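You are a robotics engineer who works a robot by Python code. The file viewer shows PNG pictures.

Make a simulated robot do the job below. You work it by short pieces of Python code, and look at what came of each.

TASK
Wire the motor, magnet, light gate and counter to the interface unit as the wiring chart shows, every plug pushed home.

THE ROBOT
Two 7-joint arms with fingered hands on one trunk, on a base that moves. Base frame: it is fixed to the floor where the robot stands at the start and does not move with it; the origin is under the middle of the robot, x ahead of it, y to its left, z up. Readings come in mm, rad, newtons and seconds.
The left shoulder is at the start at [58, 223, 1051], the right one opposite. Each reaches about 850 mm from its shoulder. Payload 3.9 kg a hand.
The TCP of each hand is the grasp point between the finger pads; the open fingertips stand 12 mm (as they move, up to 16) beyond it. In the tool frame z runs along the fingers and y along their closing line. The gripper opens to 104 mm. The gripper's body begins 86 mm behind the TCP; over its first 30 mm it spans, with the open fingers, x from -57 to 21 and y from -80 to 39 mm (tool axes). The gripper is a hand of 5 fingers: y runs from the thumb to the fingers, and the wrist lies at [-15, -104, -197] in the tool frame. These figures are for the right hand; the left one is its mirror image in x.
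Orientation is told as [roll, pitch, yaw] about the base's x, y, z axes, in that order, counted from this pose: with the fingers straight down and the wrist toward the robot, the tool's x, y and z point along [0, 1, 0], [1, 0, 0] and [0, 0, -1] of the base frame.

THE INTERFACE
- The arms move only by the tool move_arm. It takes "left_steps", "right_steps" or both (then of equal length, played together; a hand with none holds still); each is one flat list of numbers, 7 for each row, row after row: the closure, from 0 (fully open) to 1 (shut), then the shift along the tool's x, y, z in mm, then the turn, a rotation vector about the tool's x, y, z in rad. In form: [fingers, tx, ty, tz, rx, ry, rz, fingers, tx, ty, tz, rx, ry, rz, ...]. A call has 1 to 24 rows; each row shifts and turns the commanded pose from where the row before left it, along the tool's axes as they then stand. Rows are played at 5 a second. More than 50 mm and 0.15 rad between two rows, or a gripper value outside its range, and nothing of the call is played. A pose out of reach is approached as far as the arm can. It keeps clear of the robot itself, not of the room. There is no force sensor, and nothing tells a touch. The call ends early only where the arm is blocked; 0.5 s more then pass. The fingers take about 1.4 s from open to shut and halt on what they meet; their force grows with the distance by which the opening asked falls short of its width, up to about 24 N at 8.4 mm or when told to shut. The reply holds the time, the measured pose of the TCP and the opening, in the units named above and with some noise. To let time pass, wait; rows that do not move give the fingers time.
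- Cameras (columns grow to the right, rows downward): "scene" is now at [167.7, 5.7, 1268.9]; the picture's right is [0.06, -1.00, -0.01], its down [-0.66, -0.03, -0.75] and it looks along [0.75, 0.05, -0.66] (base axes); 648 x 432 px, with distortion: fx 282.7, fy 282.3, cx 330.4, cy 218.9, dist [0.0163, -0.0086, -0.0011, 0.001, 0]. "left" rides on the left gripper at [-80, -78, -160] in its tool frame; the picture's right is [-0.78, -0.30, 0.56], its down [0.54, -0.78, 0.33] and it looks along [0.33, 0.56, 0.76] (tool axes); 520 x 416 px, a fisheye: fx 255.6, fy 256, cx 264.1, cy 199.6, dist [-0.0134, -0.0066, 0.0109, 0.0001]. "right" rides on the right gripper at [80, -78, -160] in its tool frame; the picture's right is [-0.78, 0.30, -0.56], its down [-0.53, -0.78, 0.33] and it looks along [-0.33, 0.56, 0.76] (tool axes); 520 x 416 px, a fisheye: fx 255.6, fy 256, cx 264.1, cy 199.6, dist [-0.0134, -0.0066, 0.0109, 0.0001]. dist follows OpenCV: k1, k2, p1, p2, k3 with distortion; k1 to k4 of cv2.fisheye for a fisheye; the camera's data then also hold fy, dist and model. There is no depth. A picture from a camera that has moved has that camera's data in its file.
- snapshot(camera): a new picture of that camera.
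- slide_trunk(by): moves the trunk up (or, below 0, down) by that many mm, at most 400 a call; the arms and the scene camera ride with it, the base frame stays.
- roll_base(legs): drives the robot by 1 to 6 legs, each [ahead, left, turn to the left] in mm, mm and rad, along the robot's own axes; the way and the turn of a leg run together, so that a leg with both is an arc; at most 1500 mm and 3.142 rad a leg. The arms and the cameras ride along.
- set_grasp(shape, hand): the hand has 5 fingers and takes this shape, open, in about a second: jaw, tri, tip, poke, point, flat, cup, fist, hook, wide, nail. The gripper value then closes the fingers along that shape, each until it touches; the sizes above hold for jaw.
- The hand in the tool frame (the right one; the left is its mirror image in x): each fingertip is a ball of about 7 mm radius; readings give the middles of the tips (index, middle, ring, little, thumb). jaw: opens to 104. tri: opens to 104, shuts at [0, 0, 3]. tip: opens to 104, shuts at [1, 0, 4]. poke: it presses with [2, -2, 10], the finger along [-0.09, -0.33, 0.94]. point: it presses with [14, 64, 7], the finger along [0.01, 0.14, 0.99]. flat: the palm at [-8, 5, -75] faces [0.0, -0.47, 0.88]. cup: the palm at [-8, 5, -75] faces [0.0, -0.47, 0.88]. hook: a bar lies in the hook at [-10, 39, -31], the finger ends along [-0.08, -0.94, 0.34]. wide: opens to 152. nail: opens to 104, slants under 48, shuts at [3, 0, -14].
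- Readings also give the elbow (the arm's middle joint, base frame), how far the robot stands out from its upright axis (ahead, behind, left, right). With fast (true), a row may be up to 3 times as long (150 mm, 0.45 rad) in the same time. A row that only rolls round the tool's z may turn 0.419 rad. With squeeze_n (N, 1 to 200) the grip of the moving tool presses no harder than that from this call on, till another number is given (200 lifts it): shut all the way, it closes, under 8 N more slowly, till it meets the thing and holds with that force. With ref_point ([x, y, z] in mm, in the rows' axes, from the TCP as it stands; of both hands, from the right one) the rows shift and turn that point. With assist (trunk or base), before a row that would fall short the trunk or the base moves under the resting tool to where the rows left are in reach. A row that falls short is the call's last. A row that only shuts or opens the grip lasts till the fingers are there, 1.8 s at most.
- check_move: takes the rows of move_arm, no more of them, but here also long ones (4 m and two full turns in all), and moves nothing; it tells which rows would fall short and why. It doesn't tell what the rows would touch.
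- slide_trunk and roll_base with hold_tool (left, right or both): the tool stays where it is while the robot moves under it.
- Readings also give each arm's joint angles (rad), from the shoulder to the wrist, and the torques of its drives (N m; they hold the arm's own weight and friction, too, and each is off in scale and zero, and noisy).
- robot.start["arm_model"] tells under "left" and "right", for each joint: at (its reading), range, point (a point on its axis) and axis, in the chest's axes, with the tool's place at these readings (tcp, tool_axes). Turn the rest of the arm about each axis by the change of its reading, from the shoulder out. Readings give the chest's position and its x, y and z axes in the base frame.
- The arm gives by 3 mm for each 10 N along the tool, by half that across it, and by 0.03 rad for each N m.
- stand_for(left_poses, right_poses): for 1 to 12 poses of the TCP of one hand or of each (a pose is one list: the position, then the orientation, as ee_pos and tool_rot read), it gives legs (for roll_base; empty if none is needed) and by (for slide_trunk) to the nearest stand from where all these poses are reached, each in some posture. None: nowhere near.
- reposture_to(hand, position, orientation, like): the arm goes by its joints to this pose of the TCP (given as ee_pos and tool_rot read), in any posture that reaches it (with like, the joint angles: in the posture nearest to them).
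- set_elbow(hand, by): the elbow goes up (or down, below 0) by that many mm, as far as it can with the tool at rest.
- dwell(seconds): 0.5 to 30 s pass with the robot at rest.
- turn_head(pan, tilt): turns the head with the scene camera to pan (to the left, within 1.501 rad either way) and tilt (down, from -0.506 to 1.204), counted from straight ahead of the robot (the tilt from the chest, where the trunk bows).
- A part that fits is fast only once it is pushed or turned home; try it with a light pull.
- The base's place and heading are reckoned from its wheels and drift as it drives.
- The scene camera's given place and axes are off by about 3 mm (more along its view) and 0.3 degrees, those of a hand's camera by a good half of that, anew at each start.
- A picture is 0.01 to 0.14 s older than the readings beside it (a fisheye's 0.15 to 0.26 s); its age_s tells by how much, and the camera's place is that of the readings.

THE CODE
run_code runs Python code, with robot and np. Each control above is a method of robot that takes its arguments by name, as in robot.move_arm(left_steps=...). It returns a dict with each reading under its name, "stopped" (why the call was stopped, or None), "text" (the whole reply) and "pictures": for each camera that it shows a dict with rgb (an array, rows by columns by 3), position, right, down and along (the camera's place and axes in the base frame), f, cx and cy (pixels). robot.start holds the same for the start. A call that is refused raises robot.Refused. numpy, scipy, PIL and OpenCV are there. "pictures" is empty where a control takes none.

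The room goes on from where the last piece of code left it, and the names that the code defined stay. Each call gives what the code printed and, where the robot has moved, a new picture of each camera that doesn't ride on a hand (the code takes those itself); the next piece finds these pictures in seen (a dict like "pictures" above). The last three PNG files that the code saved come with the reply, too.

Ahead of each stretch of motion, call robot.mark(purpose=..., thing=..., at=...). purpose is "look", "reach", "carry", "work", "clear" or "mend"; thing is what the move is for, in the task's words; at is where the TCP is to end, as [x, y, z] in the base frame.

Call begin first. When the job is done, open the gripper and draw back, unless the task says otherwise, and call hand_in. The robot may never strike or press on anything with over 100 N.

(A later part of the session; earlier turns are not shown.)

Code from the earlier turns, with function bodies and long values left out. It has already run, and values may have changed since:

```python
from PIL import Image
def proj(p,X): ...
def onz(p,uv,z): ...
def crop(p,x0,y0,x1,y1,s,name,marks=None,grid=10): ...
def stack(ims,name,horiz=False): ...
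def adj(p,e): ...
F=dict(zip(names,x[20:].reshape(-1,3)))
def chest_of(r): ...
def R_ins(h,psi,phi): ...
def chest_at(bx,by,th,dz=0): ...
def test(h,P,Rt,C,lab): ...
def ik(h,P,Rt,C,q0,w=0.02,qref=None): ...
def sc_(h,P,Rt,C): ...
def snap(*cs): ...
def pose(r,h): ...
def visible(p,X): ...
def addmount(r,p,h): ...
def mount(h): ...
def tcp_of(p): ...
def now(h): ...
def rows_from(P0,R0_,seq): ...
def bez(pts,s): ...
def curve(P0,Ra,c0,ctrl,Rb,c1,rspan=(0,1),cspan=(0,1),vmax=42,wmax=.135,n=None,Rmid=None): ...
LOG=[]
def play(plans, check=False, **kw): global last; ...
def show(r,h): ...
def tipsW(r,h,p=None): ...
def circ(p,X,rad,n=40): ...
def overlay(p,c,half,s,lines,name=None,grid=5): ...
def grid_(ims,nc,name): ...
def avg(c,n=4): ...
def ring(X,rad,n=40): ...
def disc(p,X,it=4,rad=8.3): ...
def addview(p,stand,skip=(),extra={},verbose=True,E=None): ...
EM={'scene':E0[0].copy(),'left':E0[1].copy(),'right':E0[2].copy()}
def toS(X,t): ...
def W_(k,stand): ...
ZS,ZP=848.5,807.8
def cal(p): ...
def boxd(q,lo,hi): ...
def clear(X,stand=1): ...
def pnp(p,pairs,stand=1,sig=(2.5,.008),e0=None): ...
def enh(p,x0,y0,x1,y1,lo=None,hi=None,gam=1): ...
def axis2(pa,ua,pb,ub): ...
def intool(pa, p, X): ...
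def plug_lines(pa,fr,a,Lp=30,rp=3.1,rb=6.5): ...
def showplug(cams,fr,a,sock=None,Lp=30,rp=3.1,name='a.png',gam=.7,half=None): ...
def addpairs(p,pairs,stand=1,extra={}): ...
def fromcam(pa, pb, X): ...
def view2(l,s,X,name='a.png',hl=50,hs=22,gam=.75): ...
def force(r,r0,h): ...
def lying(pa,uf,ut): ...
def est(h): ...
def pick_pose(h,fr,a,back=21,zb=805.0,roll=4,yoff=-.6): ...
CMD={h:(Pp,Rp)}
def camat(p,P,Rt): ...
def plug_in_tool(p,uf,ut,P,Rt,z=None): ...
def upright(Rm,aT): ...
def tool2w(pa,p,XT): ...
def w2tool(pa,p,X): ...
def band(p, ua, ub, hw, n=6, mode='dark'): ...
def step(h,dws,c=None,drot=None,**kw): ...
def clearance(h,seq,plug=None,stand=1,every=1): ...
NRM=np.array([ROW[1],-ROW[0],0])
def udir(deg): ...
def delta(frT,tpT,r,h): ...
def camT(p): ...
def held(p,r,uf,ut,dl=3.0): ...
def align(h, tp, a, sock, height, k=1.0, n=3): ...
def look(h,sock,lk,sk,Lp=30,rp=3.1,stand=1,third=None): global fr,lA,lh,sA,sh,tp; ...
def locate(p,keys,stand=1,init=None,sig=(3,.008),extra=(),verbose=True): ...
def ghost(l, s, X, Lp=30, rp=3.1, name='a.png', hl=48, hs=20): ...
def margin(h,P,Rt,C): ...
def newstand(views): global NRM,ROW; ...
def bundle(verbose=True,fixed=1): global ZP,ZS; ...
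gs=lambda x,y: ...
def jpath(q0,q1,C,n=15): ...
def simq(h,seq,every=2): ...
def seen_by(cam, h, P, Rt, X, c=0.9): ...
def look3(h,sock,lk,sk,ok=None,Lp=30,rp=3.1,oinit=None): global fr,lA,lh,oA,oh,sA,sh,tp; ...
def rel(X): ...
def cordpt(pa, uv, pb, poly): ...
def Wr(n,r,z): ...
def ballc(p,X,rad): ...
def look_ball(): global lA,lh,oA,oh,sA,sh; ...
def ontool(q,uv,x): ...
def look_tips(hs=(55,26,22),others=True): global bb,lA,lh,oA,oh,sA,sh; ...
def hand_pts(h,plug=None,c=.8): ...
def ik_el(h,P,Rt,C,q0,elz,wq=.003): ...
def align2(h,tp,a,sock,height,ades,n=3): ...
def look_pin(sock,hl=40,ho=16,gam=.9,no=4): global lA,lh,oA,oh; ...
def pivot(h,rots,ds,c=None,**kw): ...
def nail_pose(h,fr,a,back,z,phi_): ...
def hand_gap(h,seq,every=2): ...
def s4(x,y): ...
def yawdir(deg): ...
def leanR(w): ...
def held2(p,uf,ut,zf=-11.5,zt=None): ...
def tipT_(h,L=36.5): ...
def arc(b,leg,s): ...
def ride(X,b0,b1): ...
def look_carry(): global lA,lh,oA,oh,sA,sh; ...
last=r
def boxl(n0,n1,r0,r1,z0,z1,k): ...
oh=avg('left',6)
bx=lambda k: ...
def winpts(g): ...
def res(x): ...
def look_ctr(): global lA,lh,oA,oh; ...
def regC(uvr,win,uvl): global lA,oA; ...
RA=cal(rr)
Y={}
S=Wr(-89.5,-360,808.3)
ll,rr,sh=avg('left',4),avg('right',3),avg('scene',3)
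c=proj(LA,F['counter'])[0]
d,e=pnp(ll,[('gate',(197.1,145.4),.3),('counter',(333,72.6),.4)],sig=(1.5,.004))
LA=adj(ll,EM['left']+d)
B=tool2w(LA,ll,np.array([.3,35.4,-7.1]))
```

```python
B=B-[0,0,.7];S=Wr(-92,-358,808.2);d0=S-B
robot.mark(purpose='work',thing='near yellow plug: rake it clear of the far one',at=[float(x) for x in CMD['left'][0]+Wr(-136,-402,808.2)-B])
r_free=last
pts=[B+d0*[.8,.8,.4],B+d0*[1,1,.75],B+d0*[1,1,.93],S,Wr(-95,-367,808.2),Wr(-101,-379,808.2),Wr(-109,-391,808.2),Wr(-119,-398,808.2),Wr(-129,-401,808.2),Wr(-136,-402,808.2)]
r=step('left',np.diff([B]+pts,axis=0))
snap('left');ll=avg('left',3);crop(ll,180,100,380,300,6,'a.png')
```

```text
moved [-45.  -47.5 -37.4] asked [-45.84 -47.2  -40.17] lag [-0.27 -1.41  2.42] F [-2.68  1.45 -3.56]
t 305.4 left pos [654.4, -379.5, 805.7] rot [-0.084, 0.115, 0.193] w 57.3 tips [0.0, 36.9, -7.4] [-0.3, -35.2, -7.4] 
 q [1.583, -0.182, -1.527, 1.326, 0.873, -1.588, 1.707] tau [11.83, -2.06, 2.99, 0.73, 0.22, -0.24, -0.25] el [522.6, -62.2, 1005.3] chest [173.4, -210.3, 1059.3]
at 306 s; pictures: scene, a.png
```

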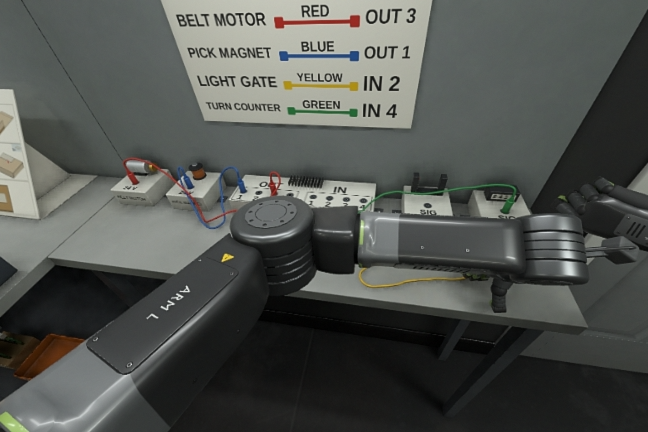

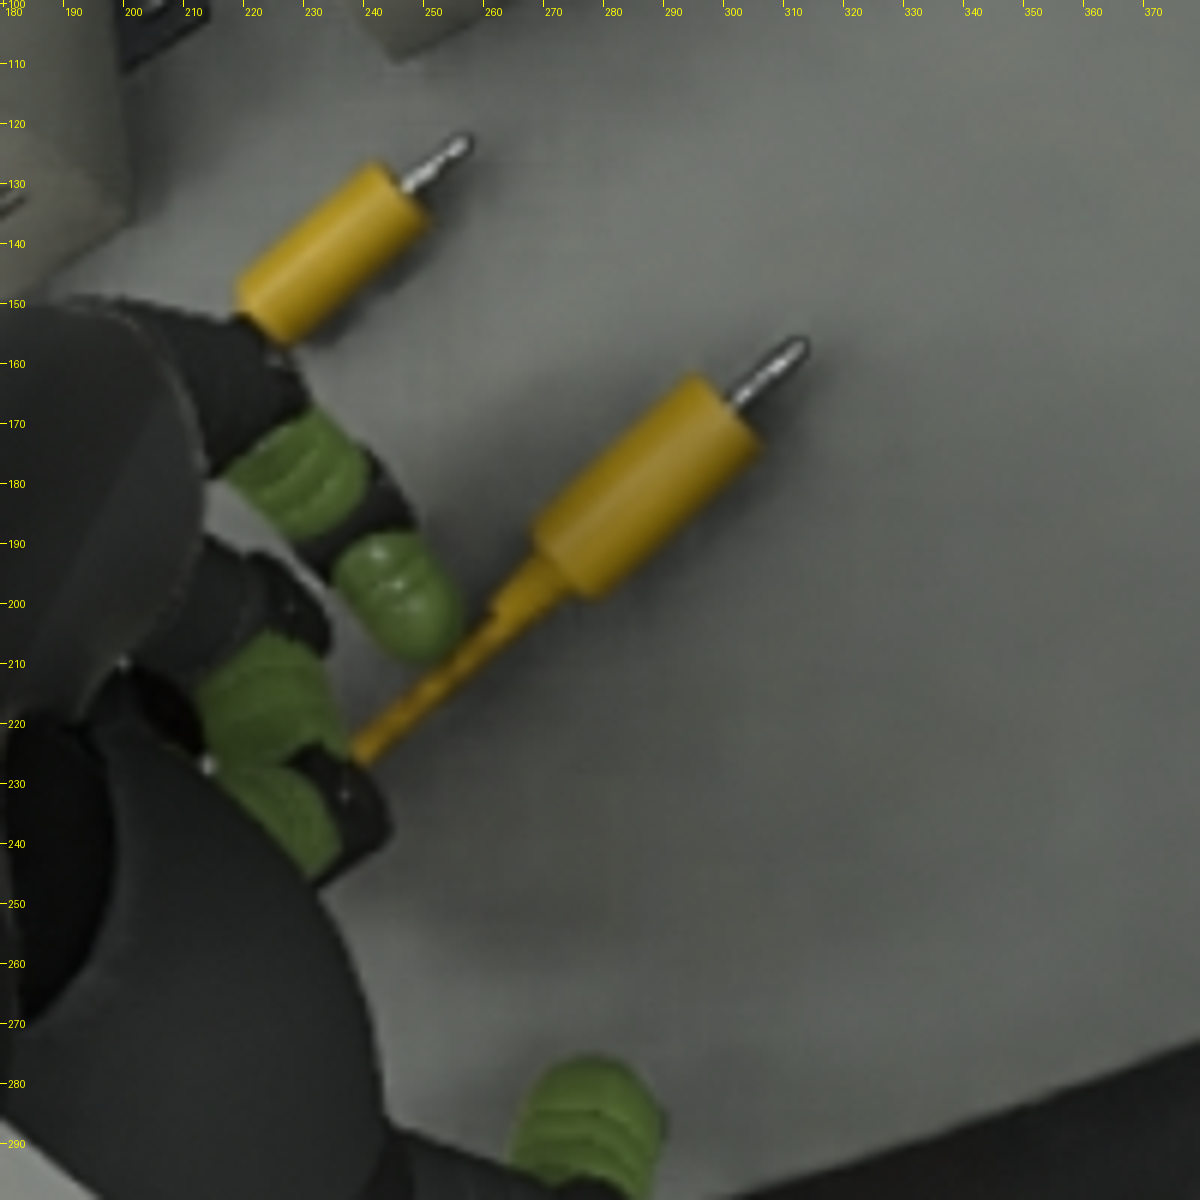

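```python
LA=adj(ll,EM['left']+d)
for k,uv in dict(Ff=(246,131.5),Fr=(223,152),Ft=(257,123),Nf=(300.5,167.8),Nr=(273.5,194),Nt=(313.5,156.5)).items():
    print(k,rel(onz(LA,uv,ZP)).round(1),rel(Y[k]).round(1))
print(rel(tool2w(LA,ll,np.array([0,36.9,-7.4]))))
Image.fromarray(ll['rgb']).resize((1040,832),Image.LANCZOS).save('a.png')
uF=Y['Ft']-Y['Fr'];uF/=np.linalg.norm(uF)
def clear2(h,P,Rt,c):
    v=[]
    for n,x,rad in hand_pts(h,None,c):
        X=P+Rt@np.array(x,float);q=rel(X)
        for k in ['gate','counter']:
            c_=rel(F[k])[1];v.append((round(float(boxd(q,[-36,c_-50,790],[72,c_+50,847.5])-rad),1),n,k))
        v.append((round(float(boxd(q,[-36,-198,790],[72,142,847.5])-rad),1),n,'iface'))
    print(sorted(v)[:4])
for offs,c in [(0,.785),(3,.74),(5,.70)]:
    Pp,Rp=nail_pose('left',Y['Ff'],uF,21,807,np.radians(85));clear2('left',Pp-offs*Rp[:,1],Rp,c)
```

```text
Ff [ -62.2 -415.1  806.6] [ -65.5 -415.3  806.6]
Fr [ -71.  -386.7  806.6] [ -73.4 -387.7  806.6]
Ft [ -59.3 -428.   806.6] [ -62.3 -428.3  806.6]
Nf [-123.3 -451.9  806.6] [ -82.1 -410.3  806.6]
Nr [-134.7 -424.4  806.6] [ -92.9 -383.1  806.6]
Nt [-118.8 -464.9  806.6] [ -77.  -422.2  806.6]
[-133.67 -403.44  811.08]
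[(-1.0, 'pipM', 'gate'), (1.4, 'pipR', 'gate'), (9.1, 'pipI', 'gate'), (11.9, 'pipL', 'gate')]
[(0.9, 'pipM', 'gate'), (4.3, 'pipR', 'gate'), (9.5, 'pipI', 'gate'), (14.8, 'pipL', 'gate')]
[(2.4, 'pipM', 'gate'), (6.3, 'pipR', 'gate'), (9.7, 'pipI', 'gate'), (15.8, 'dipI', 'gate')]
at 306 s; pictures: a.png
```

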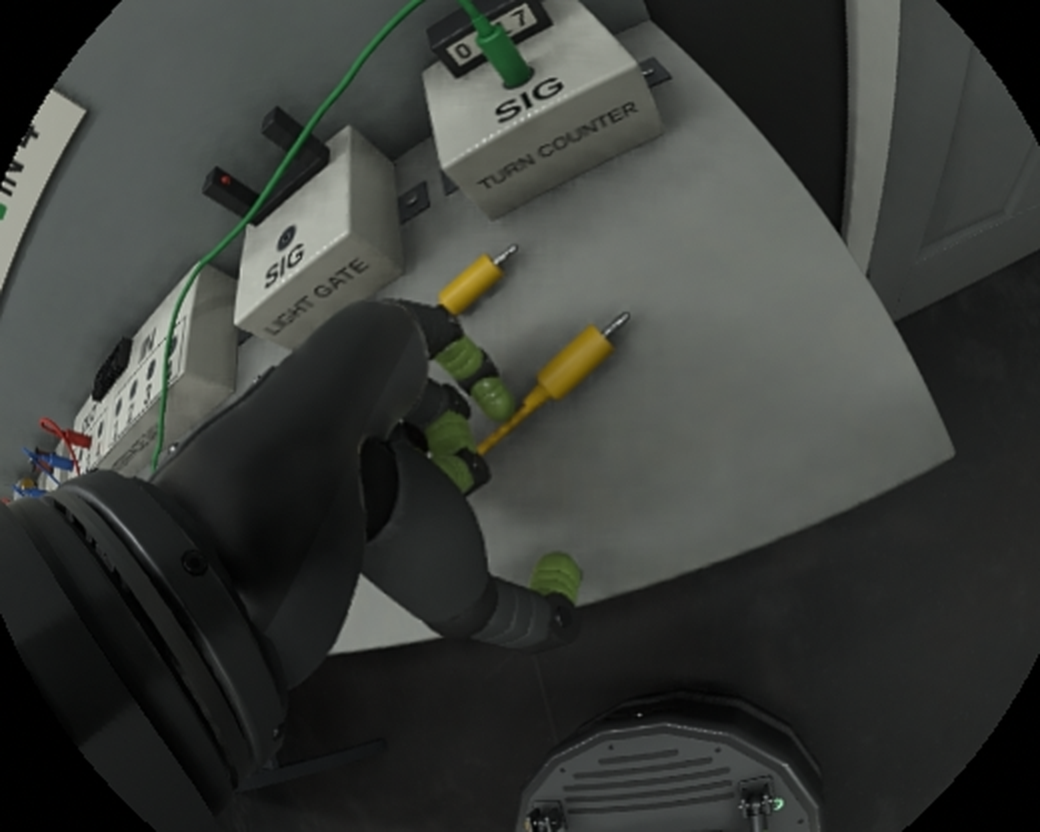

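```python
Pl,Rl=CMD['left']
Pp,Rp=nail_pose('left',Y['Ff']+1.5*NRM,uF,21,807,np.radians(85));Pp=Pp-10*Rp[:,1]
A_=Pl-21*NRM+[0,0,.8]
seq=[(Pl-9*NRM+[0,0,.8],Rl,.45),(Pl-17*NRM+[0,0,.8],Rl,.45),(A_,Rl,.45),(A_+4*NRM+[0,0,7],Rl,.45)]+curve(A_+4*NRM+[0,0,7],Rl,.45,[A_+[12,0,38],Pp+[-15,0,45],Pp+[0,0,26]],Rp,.62,vmax=30)
print(play({'left':(Pl,Rl,seq)},check=True));clear2('left',Pp,Rp,.62);print(hand_gap('left',seq))
r=play({'left':(Pl,Rl,seq[:4])});robot.mark(purpose='reach',thing='far yellow plug',at=[float(x) for x in Pp])
r=play({'left':(seq[3][0],seq[3][1],seq[4:])});CMD['left']=seq[-1][:2];show(r,'left');print(r['left_fingertips'])
snap('left');ll=avg('left',4);crop(ll,170,60,390,320,5,'a.png')
```

```text
every row is in reach
left fingertips at the last pose, as now bent (base frame): [[780.0, -349.0, 825.0], [738.0, -350.0, 865.0], [730.0, -336.0, 871.0], [725.0, -325.0, 877.0], [711.0, -372.0, 826.0]]
[(5.5, 'pipM', 'gate'), (9.6, 'pipR', 'gate'), (10.5, 'pipI', 'gate'), (16.0, 'dipI', 'gate')]
[58, 65, 63, 50, 29, 15]
t 308.8 left pos [745.7, -361.4, 817.3] rot [-0.081, 0.003, 0.316] w 41.4 tips [-0.9, 27.7, -14.0] [-1.5, -28.3, -15.4] 
 q [1.625, -0.248, -1.546, 1.009, 0.81, -1.492, 1.625] tau [14.83, -0.12, 2.94, 0.24, -0.82, 0.06, -0.2] el [521.5, -83.5, 1021.7] chest [174.4, -209.3, 1060.4]
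[[-0.9, 27.7, -14.0], [9.3, -3.6, -47.0], [24.6, -6.7, -55.7], [37.7, -8.2, -61.9], [-1.5, -28.3, -15.4]]
at 309 s; pictures: scene, a.png
```

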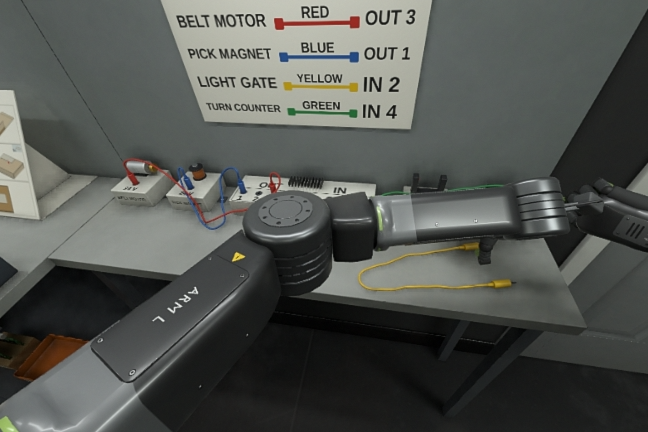

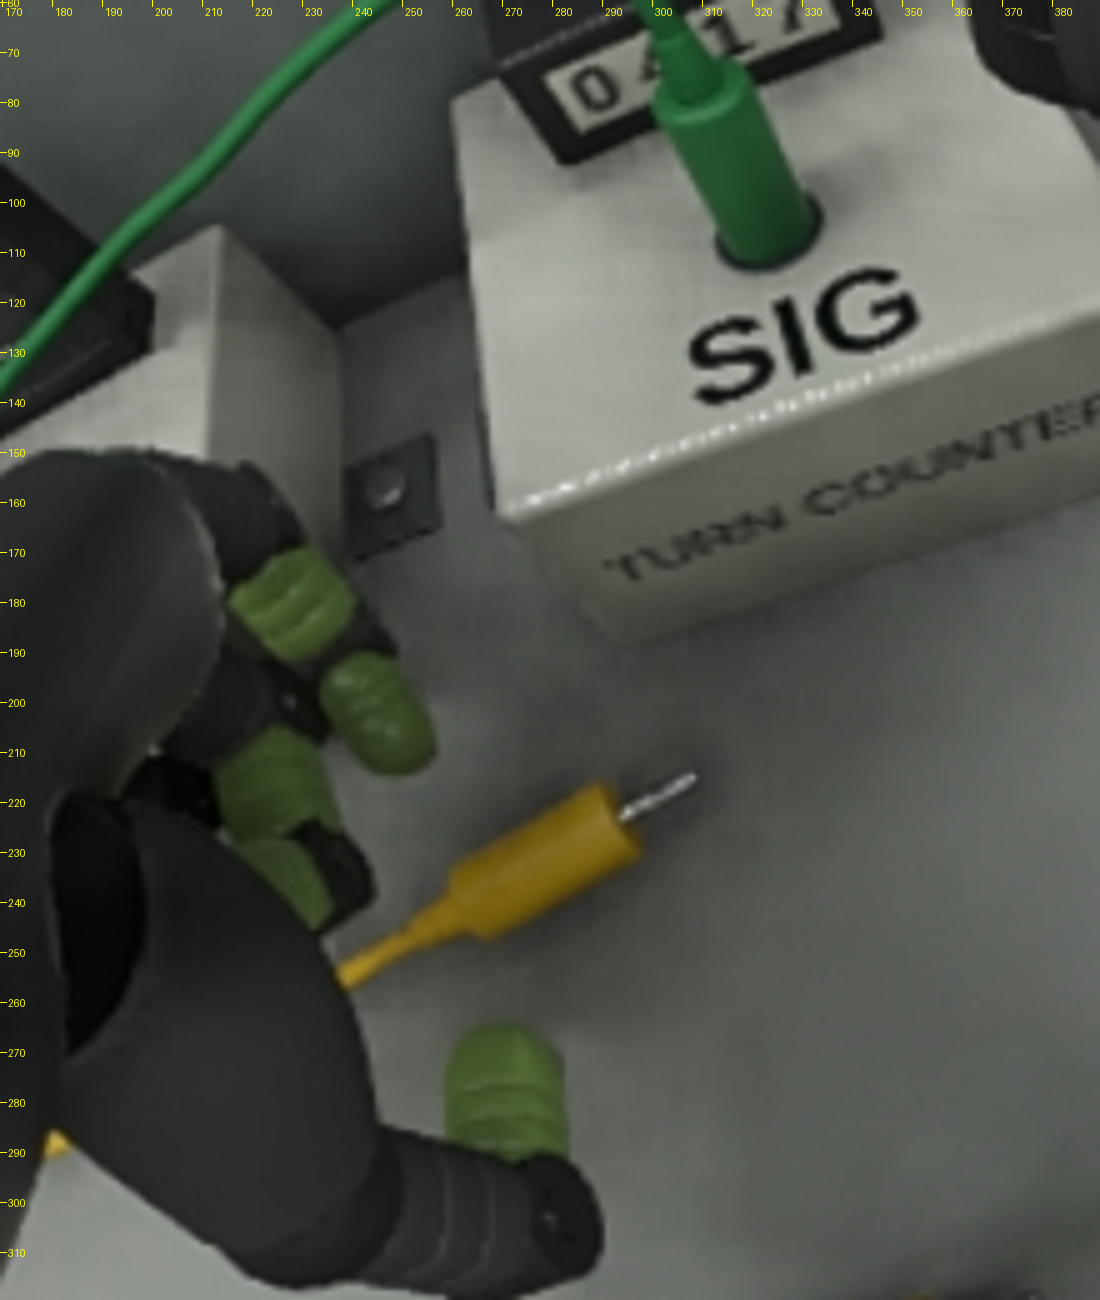

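```python
d,e=pnp(ll,[('counter',(323.3,105),.4)],sig=(1.5,.004));LA=adj(ll,EM['left']+d);print(d*[1,1,1,1e3,1e3,1e3])
overlay(enh(LA,235,195,315,275,gam=.7),(275,235),40,12,[],'a.png')
for nm,pa in (('cal',cal(ll)),('reg',LA)):
    f_,a_,L_=lying(pa,(292.7,223.3),(308.5,214.7));r_=onz(pa,(263,241),ZP);print(nm,rel(f_),a_,L_,np.linalg.norm(f_-r_),CMD['left'][0]-tool2w(pa,ll,np.zeros(3)))
Po,Ro=pose(last,'right')
def gaps(h,P,Rt,c):
    o='left' if h=='right' else 'right';Po,Ro=pose(last,o)
    v=sorted((round(float(np.linalg.norm(P+Rt@np.array(x,float)-Po-Ro@np.array(y,float))-r1-r2)),n,m) for n,x,r1 in hand_pts(h,None,c) for m,y,r2 in hand_pts(o,None,.74));return v[:3]
print(gaps('left',*CMD['left'],.62),gaps('left',Pp,Rp,.62))
rr=avg('right',2);Image.fromarray(rr['rgb']).resize((1040,832),Image.LANCZOS).save('b.png')
```

```text
[ 0.17  0.77  0.23 -1.    0.14  0.3 ]
cal [ -64.38 -414.49  806.6 ] [ 0.29 -0.96  0.  ] 14.385183308939718 28.928509500528722 [-0.1  -0.11 -0.18]
reg [ -65.42 -414.53  806.6 ] [ 0.29 -0.96  0.  ] 14.335190678066631 28.83064394658289 [ 0.68 -0.25  0.42]
[(15, 'cam', 'mcpL'), (32, 'cam', 'mcpI'), (35, 'cam', 'palm')] [(14, 'cam', 'mcpI'), (18, 'cam', 'mcpL'), (32, 'cam', 'palm')]
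at 309 s; pictures: a.png, b.png
```

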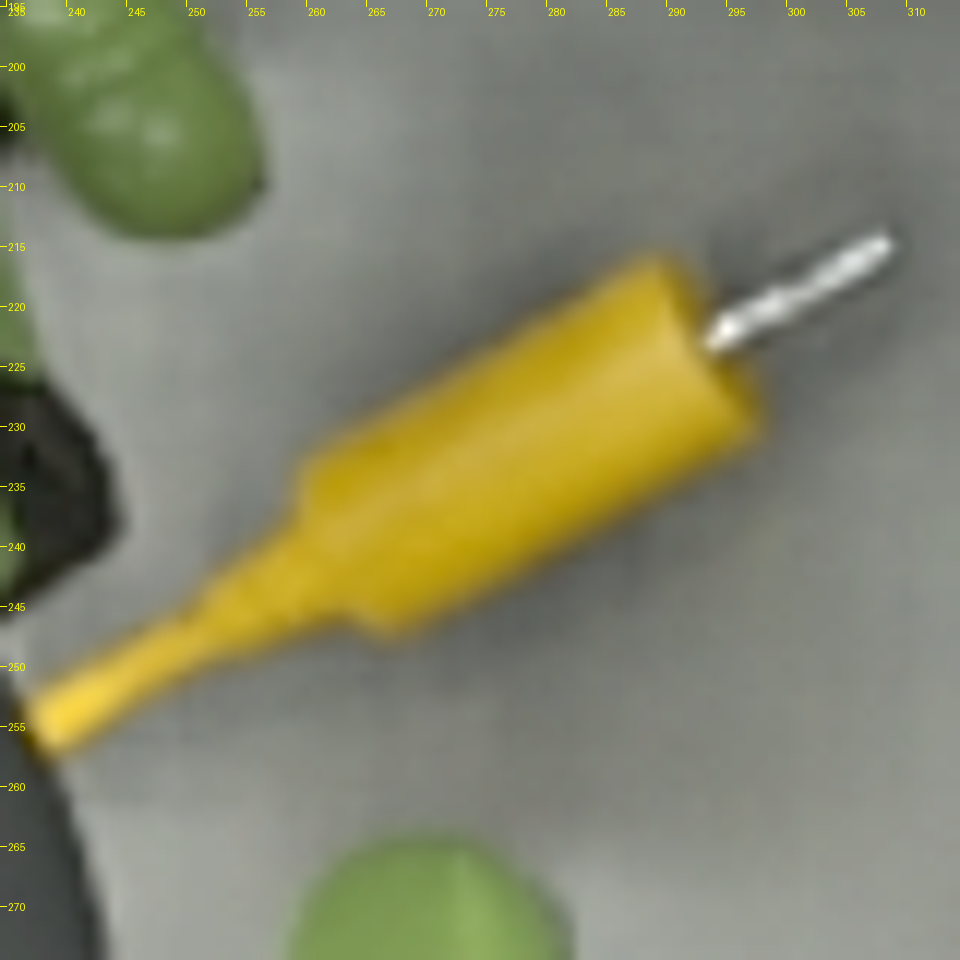

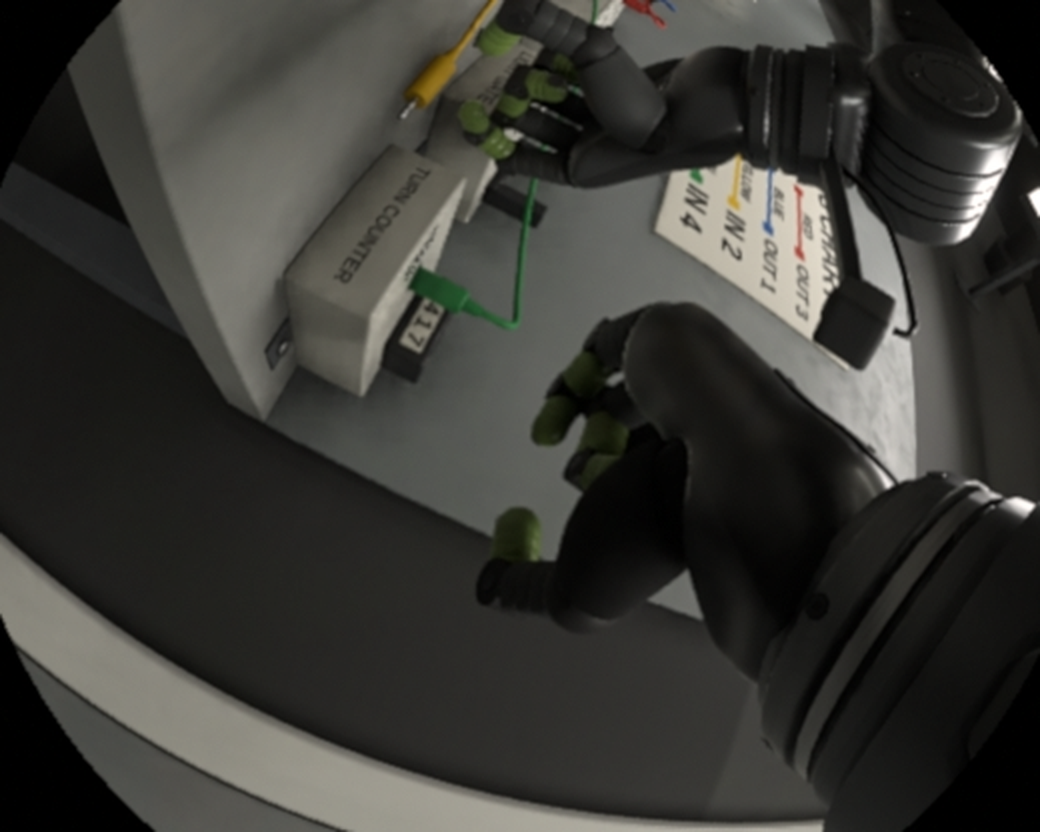

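```python
Pl,Rl=CMD['left'];Pp,Rp=nail_pose('left',f_,a_,21,807.0,np.radians(85));Pp=Pp-9*Rp[:,1]+[.68,-.25,.2]
seq=[(Pp+[0,0,dz],Rp,.62) for dz in (17,9,3,0)]
r=play({'left':(Pl,Rl,seq)});CMD['left']=seq[-1][:2];show(r,'left');print(pose(r,'left')[0]-Pp)
r_free=last
r=step('left',[[0,0,0]]*3+[[0,0,6],[0,0,8],[0,0,8]],c=1.0,squeeze_n=6)
snap('left');lh=avg('left',4);crop(enh(lh,220,180,330,290,gam=.8),220,180,330,290,10,'a.png',grid=5)
```

```text
t 310.1 left pos [745.8, -359.9, 792.7] rot [-0.08, 0.0, 0.292] w 40.1 tips [-1.8, 27.1, -14.1] [-1.7, -28.0, -14.5] 
 q [1.581, -0.237, -1.567, 1.009, 0.777, -1.447, 1.618] tau [13.25, -1.74, 2.67, 0.2, -0.41, 0.1, -0.22] el [521.0, -76.7, 1007.8] chest [174.1, -209.2, 1060.4]
[-1.68  0.01  0.37]
moved [ 0.3 -0.6 22.7] asked [ 0.  0. 22.] lag [-1.38 -0.59  1.07] F [-0.39  1.34  3.32]
t 311.9 left pos [746.1, -360.5, 815.4] rot [-0.078, 0.002, 0.291] w 0.0 tips [-4.9, 4.1, -13.4] [-3.1, -9.5, -15.1] 
 q [1.632, -0.232, -1.56, 1.03, 0.822, -1.473, 1.614] tau [15.25, -0.09, 3.15, 0.37, -0.72, -0.12, -0.14] el [522.3, -75.9, 1021.6] chest [173.2, -210.6, 1059.7]
at 312 s; pictures: scene, a.png
```

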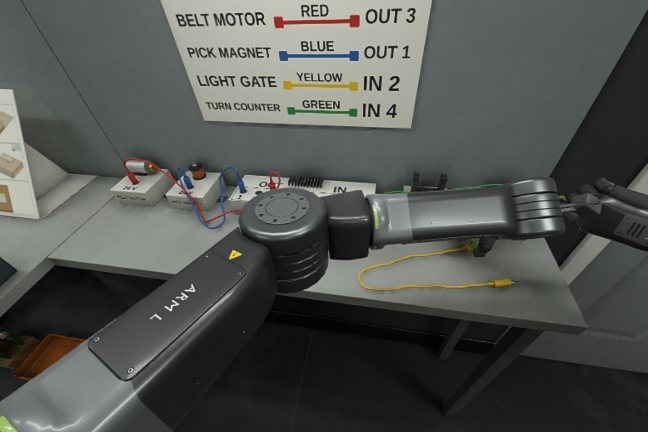

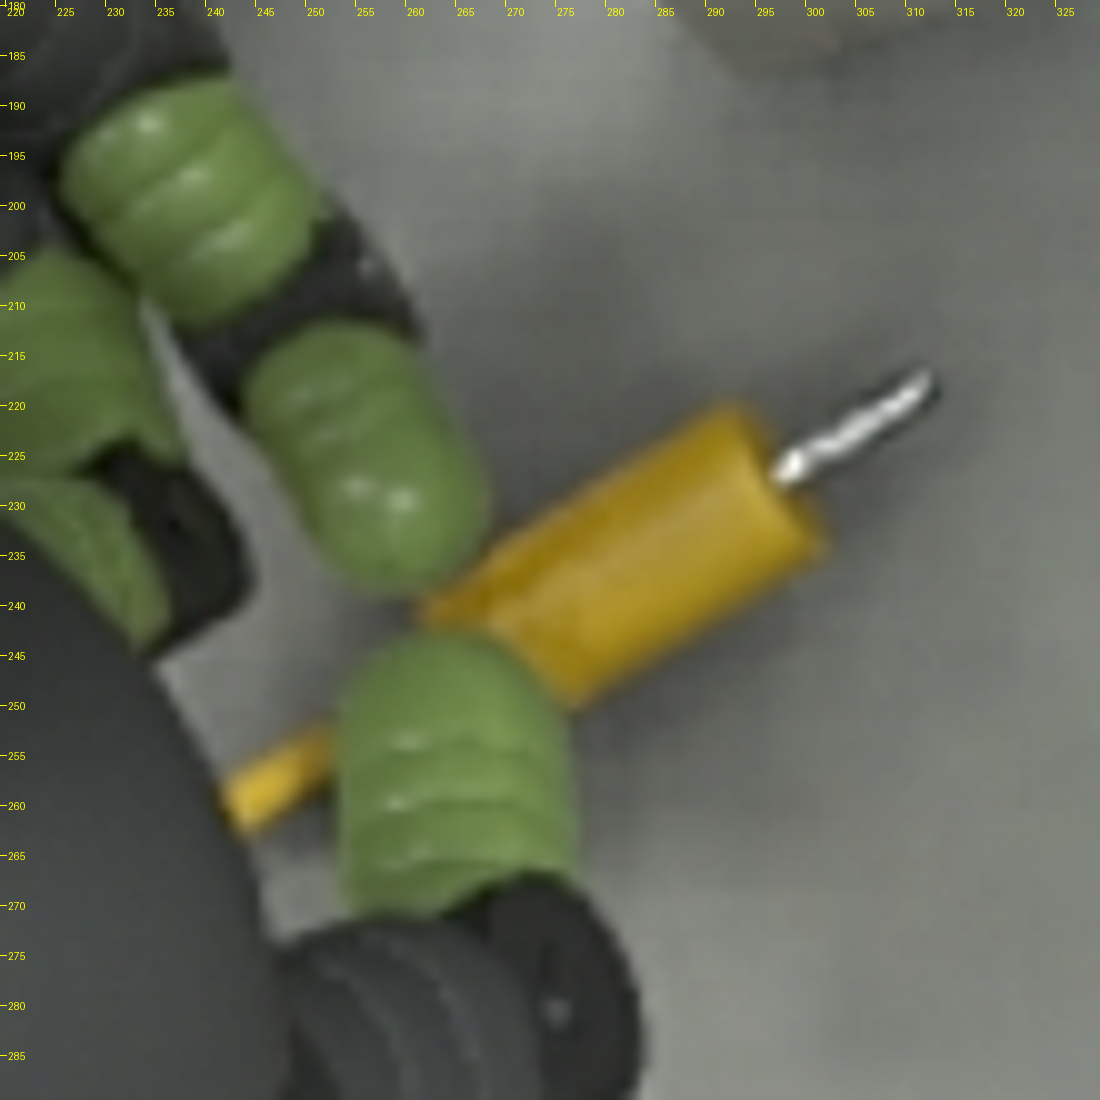

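```python
ll=lh
crop(enh(ll,300,85,350,135,gam=.8),300,85,350,135,14,'b.png',grid=5)
for nm,pa in (('cal',cal(ll)),):
    f_,a_,L_=lying(pa,(297,227.3),(312.5,217.8));print(nm,rel(f_),a_,L_,CMD['left'][0]-tool2w(pa,ll,np.zeros(3)))
print(proj(cal(ll),F['counter']))
print(LOG[-1]['text'][:600])
for offs,c in [(0,.785),(2,.76),(4,.72)]:
    Pp,Rp=nail_pose('left',f_,a_,21,807,np.radians(85));clear2('left',Pp-offs*Rp[:,1],Rp,c)
```

```text
cal [ -70.53 -418.14  806.6 ] [ 0.32 -0.95  0.  ] 13.998060261176798 [ 0.78  0.22 -0.71]
[[320.24 102.52]]
time: 311.9
left_ee_pos: [746.1, -360.5, 815.4]
left_tool_rot: [-0.078, 0.002, 0.291]
left_grip_width: 0.0
left_shape: nail
left_fingertips: [[-4.9, 4.1, -13.4], [9.3, -3.6, -47.0], [24.6, -6.7, -55.7], [35.8, -7.9, -62.0], [-3.1, -9.5, -15.1]]
left_joint angles: [1.632, -0.232, -1.56, 1.03, 0.822, -1.473, 1.614]
left_joint torques: [15.25, -0.09, 3.15, 0.37, -0.72, -0.12, -0.14]
left_elbow: [522.3, -75.9, 1021.6]
right_ee_pos: [790.5, -519.2, 930.2]
right_tool_rot: [-1.363, -0.004, 1.482]
right_grip_width: 27.2
right_shape: nail
right_fingertips: [[1.7, 20.6, -12.5], [-8.7, -4.0, -47.2], [-25
[(3.7, 'pipM', 'gate'), (6.8, 'pipR', 'gate'), (11.7, 'pipI', 'gate'), (17.3, 'pipL', 'gate')]
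[(5.3, 'pipM', 'gate'), (8.7, 'pipR', 'gate'), (12.1, 'pipI', 'gate'), (19.2, 'pipL', 'gate')]
[(7.0, 'pipM', 'gate'), (10.6, 'pipR', 'gate'), (12.3, 'pipI', 'gate'), (19.8, 'dipI', 'gate')]
at 312 s; pictures: b.png
```

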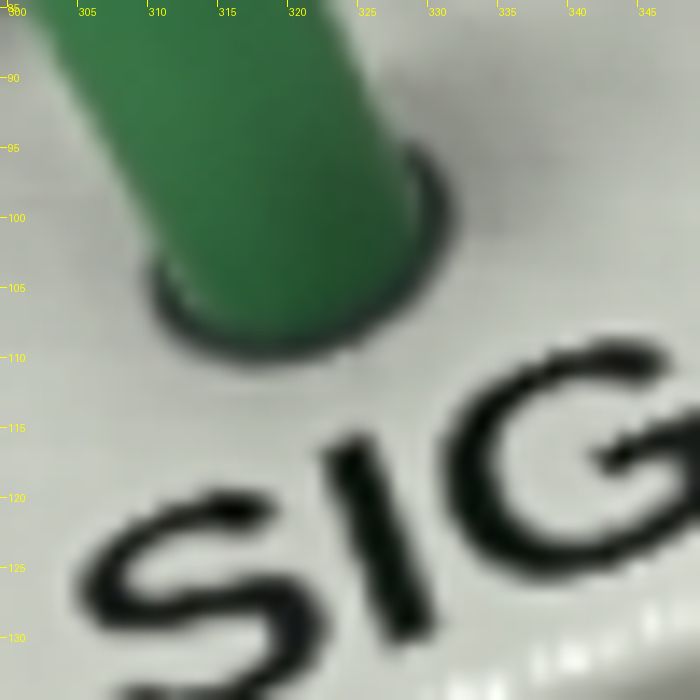

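```python
robot.mark(purpose='mend',thing='far yellow plug: pinch it anew',at=[float(x) for x in Pp])
Pl,Rl=CMD['left'];Pp,Rp=nail_pose('left',f_,a_,20.5,806.2,np.radians(85));Pp=Pp-1.0*Rp[:,1]+[.9,0,-.3]
seq=[(Pp+[0,0,21],Rp,.76),(Pp+[0,0,17],Rp,.76)]+[(Pp+[0,0,dz],Rp,.76) for dz in (10,4,1,0)]
r=play({'left':(Pl,Rl,seq)});CMD['left']=seq[-1][:2];show(r,'left');print(pose(r,'left')[0]-Pp)
r_free=last
r=step('left',[[0,0,0]]*3,c=1.0,squeeze_n=6)
snap('left');lh=avg('left',4);crop(enh(lh,220,180,330,290,gam=.8),220,180,330,290,10,'a.png',grid=5)
```

```text
t 313.3 left pos [747.9, -362.7, 792.9] rot [-0.082, 0.002, 0.326] w 24.5 tips [-1.4, 18.9, -13.5] [-3.3, -21.4, -14.7] 
 q [1.59, -0.264, -1.576, 0.965, 0.791, -1.449, 1.639] tau [12.75, -0.03, 2.28, -0.14, -0.45, -0.16, -0.3] el [520.4, -82.2, 1006.4] chest [172.7, -210.5, 1059.8]
[-1.97 -0.7   1.87]
moved [ 1.8  1.8 -0.5] asked [0. 0. 0.] lag [-0.17  1.1   1.37] F [-1.57 -0.22  1.88]
t 314.5 left pos [749.7, -360.9, 792.4] rot [-0.082, 0.002, 0.326] w 11.3 tips [-4.2, 11.3, -14.7] [-2.5, -13.9, -16.2] 
 q [1.59, -0.262, -1.576, 0.963, 0.789, -1.447, 1.637] tau [13.33, -1.09, 2.43, 0.56, -0.35, -0.19, -0.17] el [520.2, -85.4, 1004.9] chest [173.0, -210.6, 1059.6]
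at 315 s; pictures: scene, a.png
```

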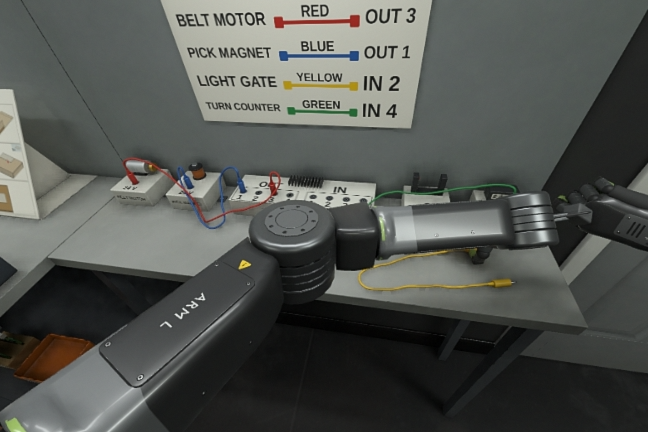

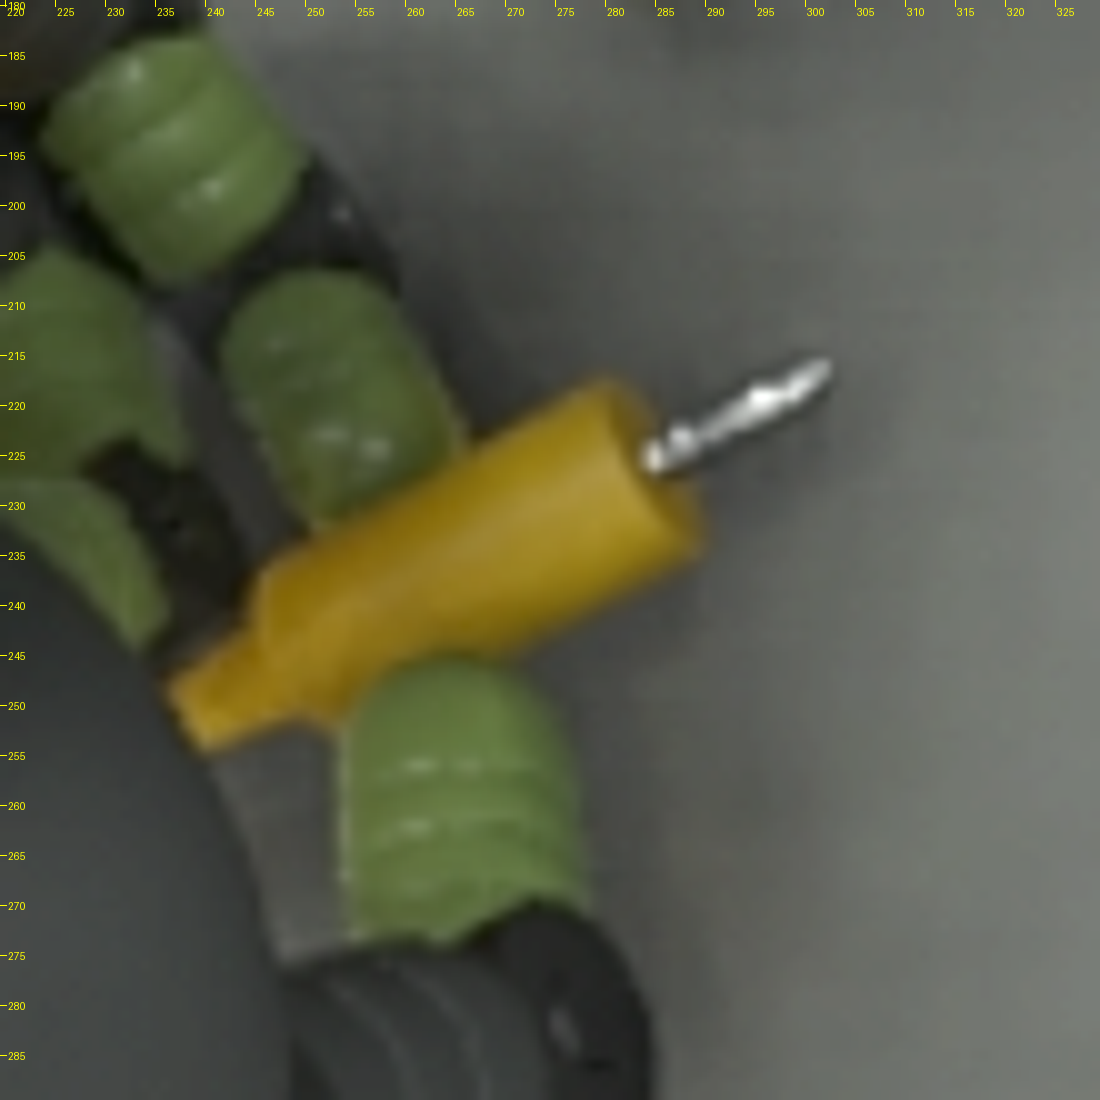

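```python
h='left';lA=cal(lh)
f_,t_=held2(lh,(284.3,225.7),(302,216),-12.0,-11.0);print(f_,t_,np.linalg.norm(t_-f_))
f2,a2,L2=lying(lA,(284.3,225.7),(302,216));print(w2tool(lA,lh,f2),w2tool(lA,lh,f2+a2*L2),L2)
frT,tpT=held2(lh,(284.3,225.7),(302,216),-12.5,-11.5);Lp=14
sock=F['gate'].copy();Pl,Rl=CMD['left']
for psi in (0,10,20):
    Rc=R_ins(h,np.radians(psi),np.radians(74));P1=sock+[0,0,16]-22*NRM-Rc@tpT
    A_=Pl+[-3,0,22]
    seq=[(Pl+[0,0,6],Rl,1),(Pl+[-1,0,14],Rl,1),(A_,Rl,1)]+curve(A_,Rl,1,[A_+[-25,15,55],P1+[-60,-15,25],P1],Rc,1,rspan=(0,.85),vmax=25,wmax=.12)
    print(psi,len(seq),play({h:(Pl,Rl,seq)},check=True)[:200]);simq(h,seq,7);print(hand_gap(h,seq))
    Pe=sock-Rc@frT;clearance(h,[(Pe,Rc,1)]);cL=camat(lh,Pe,Rc);RA=cal(rr);print(seen_by(RA['position'],h,Pe+[0,0,17],Rc,sock+[0,0,17]),proj(RA,sock))
```

```text
[-22.95  -1.8  -12.  ] [-36.96  -2.14 -11.  ] 14.054527529373575
[-23.3   -2.28 -12.87] [-37.19  -2.54 -11.73] 13.93838541846466
0 25 every row is in reach
left fingertips at the last pose, as now bent (base frame): [[805.0, -288.0, 897.0], [774.0, -274.0, 918.0], [771.0, -271.0, 936.0], [768.0, -270.0, 948.0], [804.0, -263.0, 897.0
0 [ 1.59 -0.26 -1.57  0.96  0.79 -1.45  1.63] 0.0 [ 518.  -88. 1010.]
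7 [ 1.73 -0.18 -1.71  1.26  0.69 -1.47  1.44] 0.0 [ 528.  -65. 1049.]
14 [ 1.91 -0.03 -1.96  1.6   0.43 -1.24  1.12] 0.0 [ 532.  -13. 1105.]
21 [ 2.03  0.15 -2.21  1.69 -0.06 -0.76  0.89] 0.0 [ 524.   49. 1139.]
24 [ 1.99  0.19 -2.22  1.58 -0.2  -0.61  0.89] 0.0 [ 526.   60. 1126.]
[14, 14, 29, 40, 63, 72, 78, 84, 89, 97, 107, 120, 131]
0 [ 840. -275.  866.] 1 [(5.5, 'cam', 'table'), (9.0, 'ipT', 'gatetop'), (11.6, 'tipT', 'gate')]
(14.7, 'pipI') [[258.05  62.46]]
10 24 every row is in reach
left fingertips at the last pose, as now bent (base frame): [[807.0, -287.0, 897.0], [774.0, -278.0, 918.0], [770.0, -275.0, 936.0], [768.0, -275.0, 948.0], [801.0, -263.0, 897.0
0 [ 1.59 -0.26 -1.57  0.96  0.79 -1.45  1.63] 0.0 [ 518.  -88. 1010.]
7 [ 1.73 -0.2  -1.71  1.22  0.71 -1.49  1.42] 0.0 [ 526.  -71. 1051.]
14 [ 1.92 -0.07 -1.95  1.55  0.49 -1.31  1.07] 0.0 [ 531.  -26. 1108.]
21 [ 2.05  0.09 -2.23  1.65  0.06 -0.87  0.81] 0.0 [ 525.   28. 1143.]
23 [ 2.02  0.1  -2.24  1.58  0.03 -0.8   0.82] 0.0 [ 527.   31. 1134.]
[13, 17, 29, 44, 69, 73, 79, 88, 96, 105, 118, 130]
0 [ 840. -272.  866.] 1 [(5.5, 'cam', 'table'), (9.7, 'ipT', 'gate'), (10.7, 'tipI', 'gatetop')]
(14.1, 'ppI') [[258.05  62.46]]
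20 23 every row is in reach
left fingertips at the last pose, as now bent (base frame): [[809.0, -286.0, 897.0], [775.0, -282.0, 918.0], [771.0, -280.0, 936.0], [768.0, -280.0, 948.0], [800.0, -263.0, 897.0
0 [ 1.59 -0.26 -1.57  0.96  0.79 -1.45  1.63] 0.0 [ 518.  -88. 1010.]
7 [ 1.74 -0.23 -1.7   1.18  0.73 -1.52  1.39] 0.0 [ 524.  -79. 1053.]
14 [ 1.93 -0.11 -1.95  1.49  0.55 -1.37  1.01] 0.0 [ 528.  -41. 1109.]
21 [ 2.03  0.01 -2.22  1.57  0.22 -0.99  0.77] 0.0 [ 527.    2. 1136.]
22 [ 2.02  0.01 -2.23  1.54  0.21 -0.98  0.77] 0.0 [ 527.    3. 1133.]
[14, 14, 25, 30, 49, 70, 75, 82, 91, 103, 117, 125]
0 [ 839. -269.  866.] 1 [(5.5, 'cam', 'table'), (7.1, 'dipI', 'gatetop'), (8.4, 'tipI', 'gatetop')]
(12.9, 'mcpI') [[258.05  62.46]]
at 315 s; pictures: scene
```

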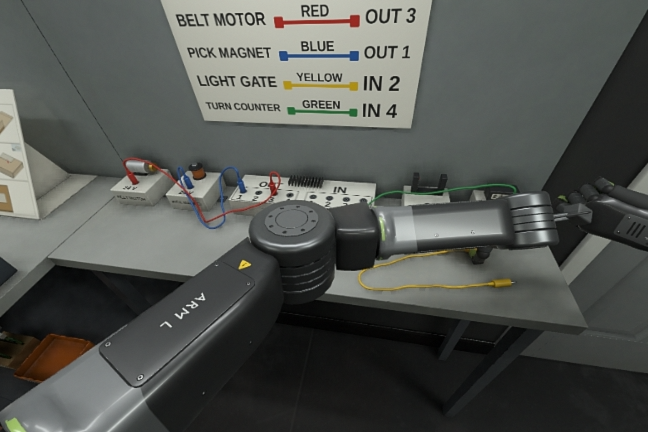

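```python
Rc=R_ins(h,np.radians(15),np.radians(74));P1=sock+[0,0,14]-14*NRM-Rc@tpT
seq=[(Pl+[0,0,6],Rl,1),(Pl+[-1,0,14],Rl,1),(A_,Rl,1)]+curve(A_,Rl,1,[A_+[-25,15,55],P1+[-55,-15,22],P1],Rc,1,rspan=(0,.85),vmax=25,wmax=.12)
clearance(h,seq[2:],tpT,every=3);print(len(seq))
mn=min(min(clear(P+Rt@np.array(x,float))[0]-rad for n,x,rad in hand_pts(h,tpT,1)) for P,Rt,c in seq[3:]);print(mn)
if mn>4:
    robot.mark(purpose='carry',thing='yellow plug to the light gate',at=[float(x) for x in sock-Rc@frT])
    r=play({h:(Pl,Rl,seq)});CMD[h]=seq[-1][:2];show(r,h);r_free=last
    look_pin(sock,hl=50,ho=28)
    stack([Image.fromarray(lh['rgb']).resize((936,749),Image.LANCZOS),Image.fromarray(oh['rgb']).resize((936,749),Image.LANCZOS)],'c.png',True)
```

```text
0 [ 747. -362.  813.] 1 [(7.6, 'pipM', 'gate'), (9.7, 'pipR', 'gate'), (15.5, 'pipI', 'gate')]
3 [ 741. -355.  832.] 1.0 [(22.6, 'pipM', 'gate'), (26.1, 'pipR', 'gate'), (29.4, 'dipI', 'counter')]
6 [ 742. -342.  854.] 1.0 [(41.3, 'dipI', 'gate'), (44.7, 'tipI', 'gate'), (46.2, 'pipM', 'gate')]
9 [ 750. -326.  873.] 1.0 [(47.1, 'tipI', 'gate'), (49.6, 'dipI', 'gate'), (58.1, 'pin', 'table')]
12 [ 764. -310.  888.] 1.0 [(47.4, 'pin', 'gate'), (48.8, 'tipI', 'gate'), (53.2, 'dipI', 'gate')]
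15 [ 783. -294.  897.] 1.0 [(31.3, 'pin', 'gate'), (47.3, 'ipT', 'gate'), (48.0, 'tipT', 'gate')]
18 [ 806. -279.  899.] 1.0 [(15.9, 'pin', 'gate'), (38.4, 'cam', 'table'), (42.7, 'ipT', 'gate')]
20 [ 829. -271.  894.] 1.0 [(10.7, 'pin', 'gate'), (20.6, 'tipI', 'gatetop'), (20.7, 'dipI', 'gatetop')]
23
9.202102573593937
t 319.9 left pos [827.1, -271.9, 893.1] rot [1.29, 0.001, -1.311] w 9.1 tips [-3.3, 10.2, -14.0] [-4.5, -12.8, -14.5] 
 q [1.726, 0.194, -1.845, 1.541, 0.07, -0.909, 0.349] tau [15.37, 0.87, 4.44, -0.52, -0.84, -0.44, -0.14] el [533.8, 59.7, 1044.1] chest [172.2, -209.6, 1059.1]
at 320 s; pictures: scene, a.png, c.png
```

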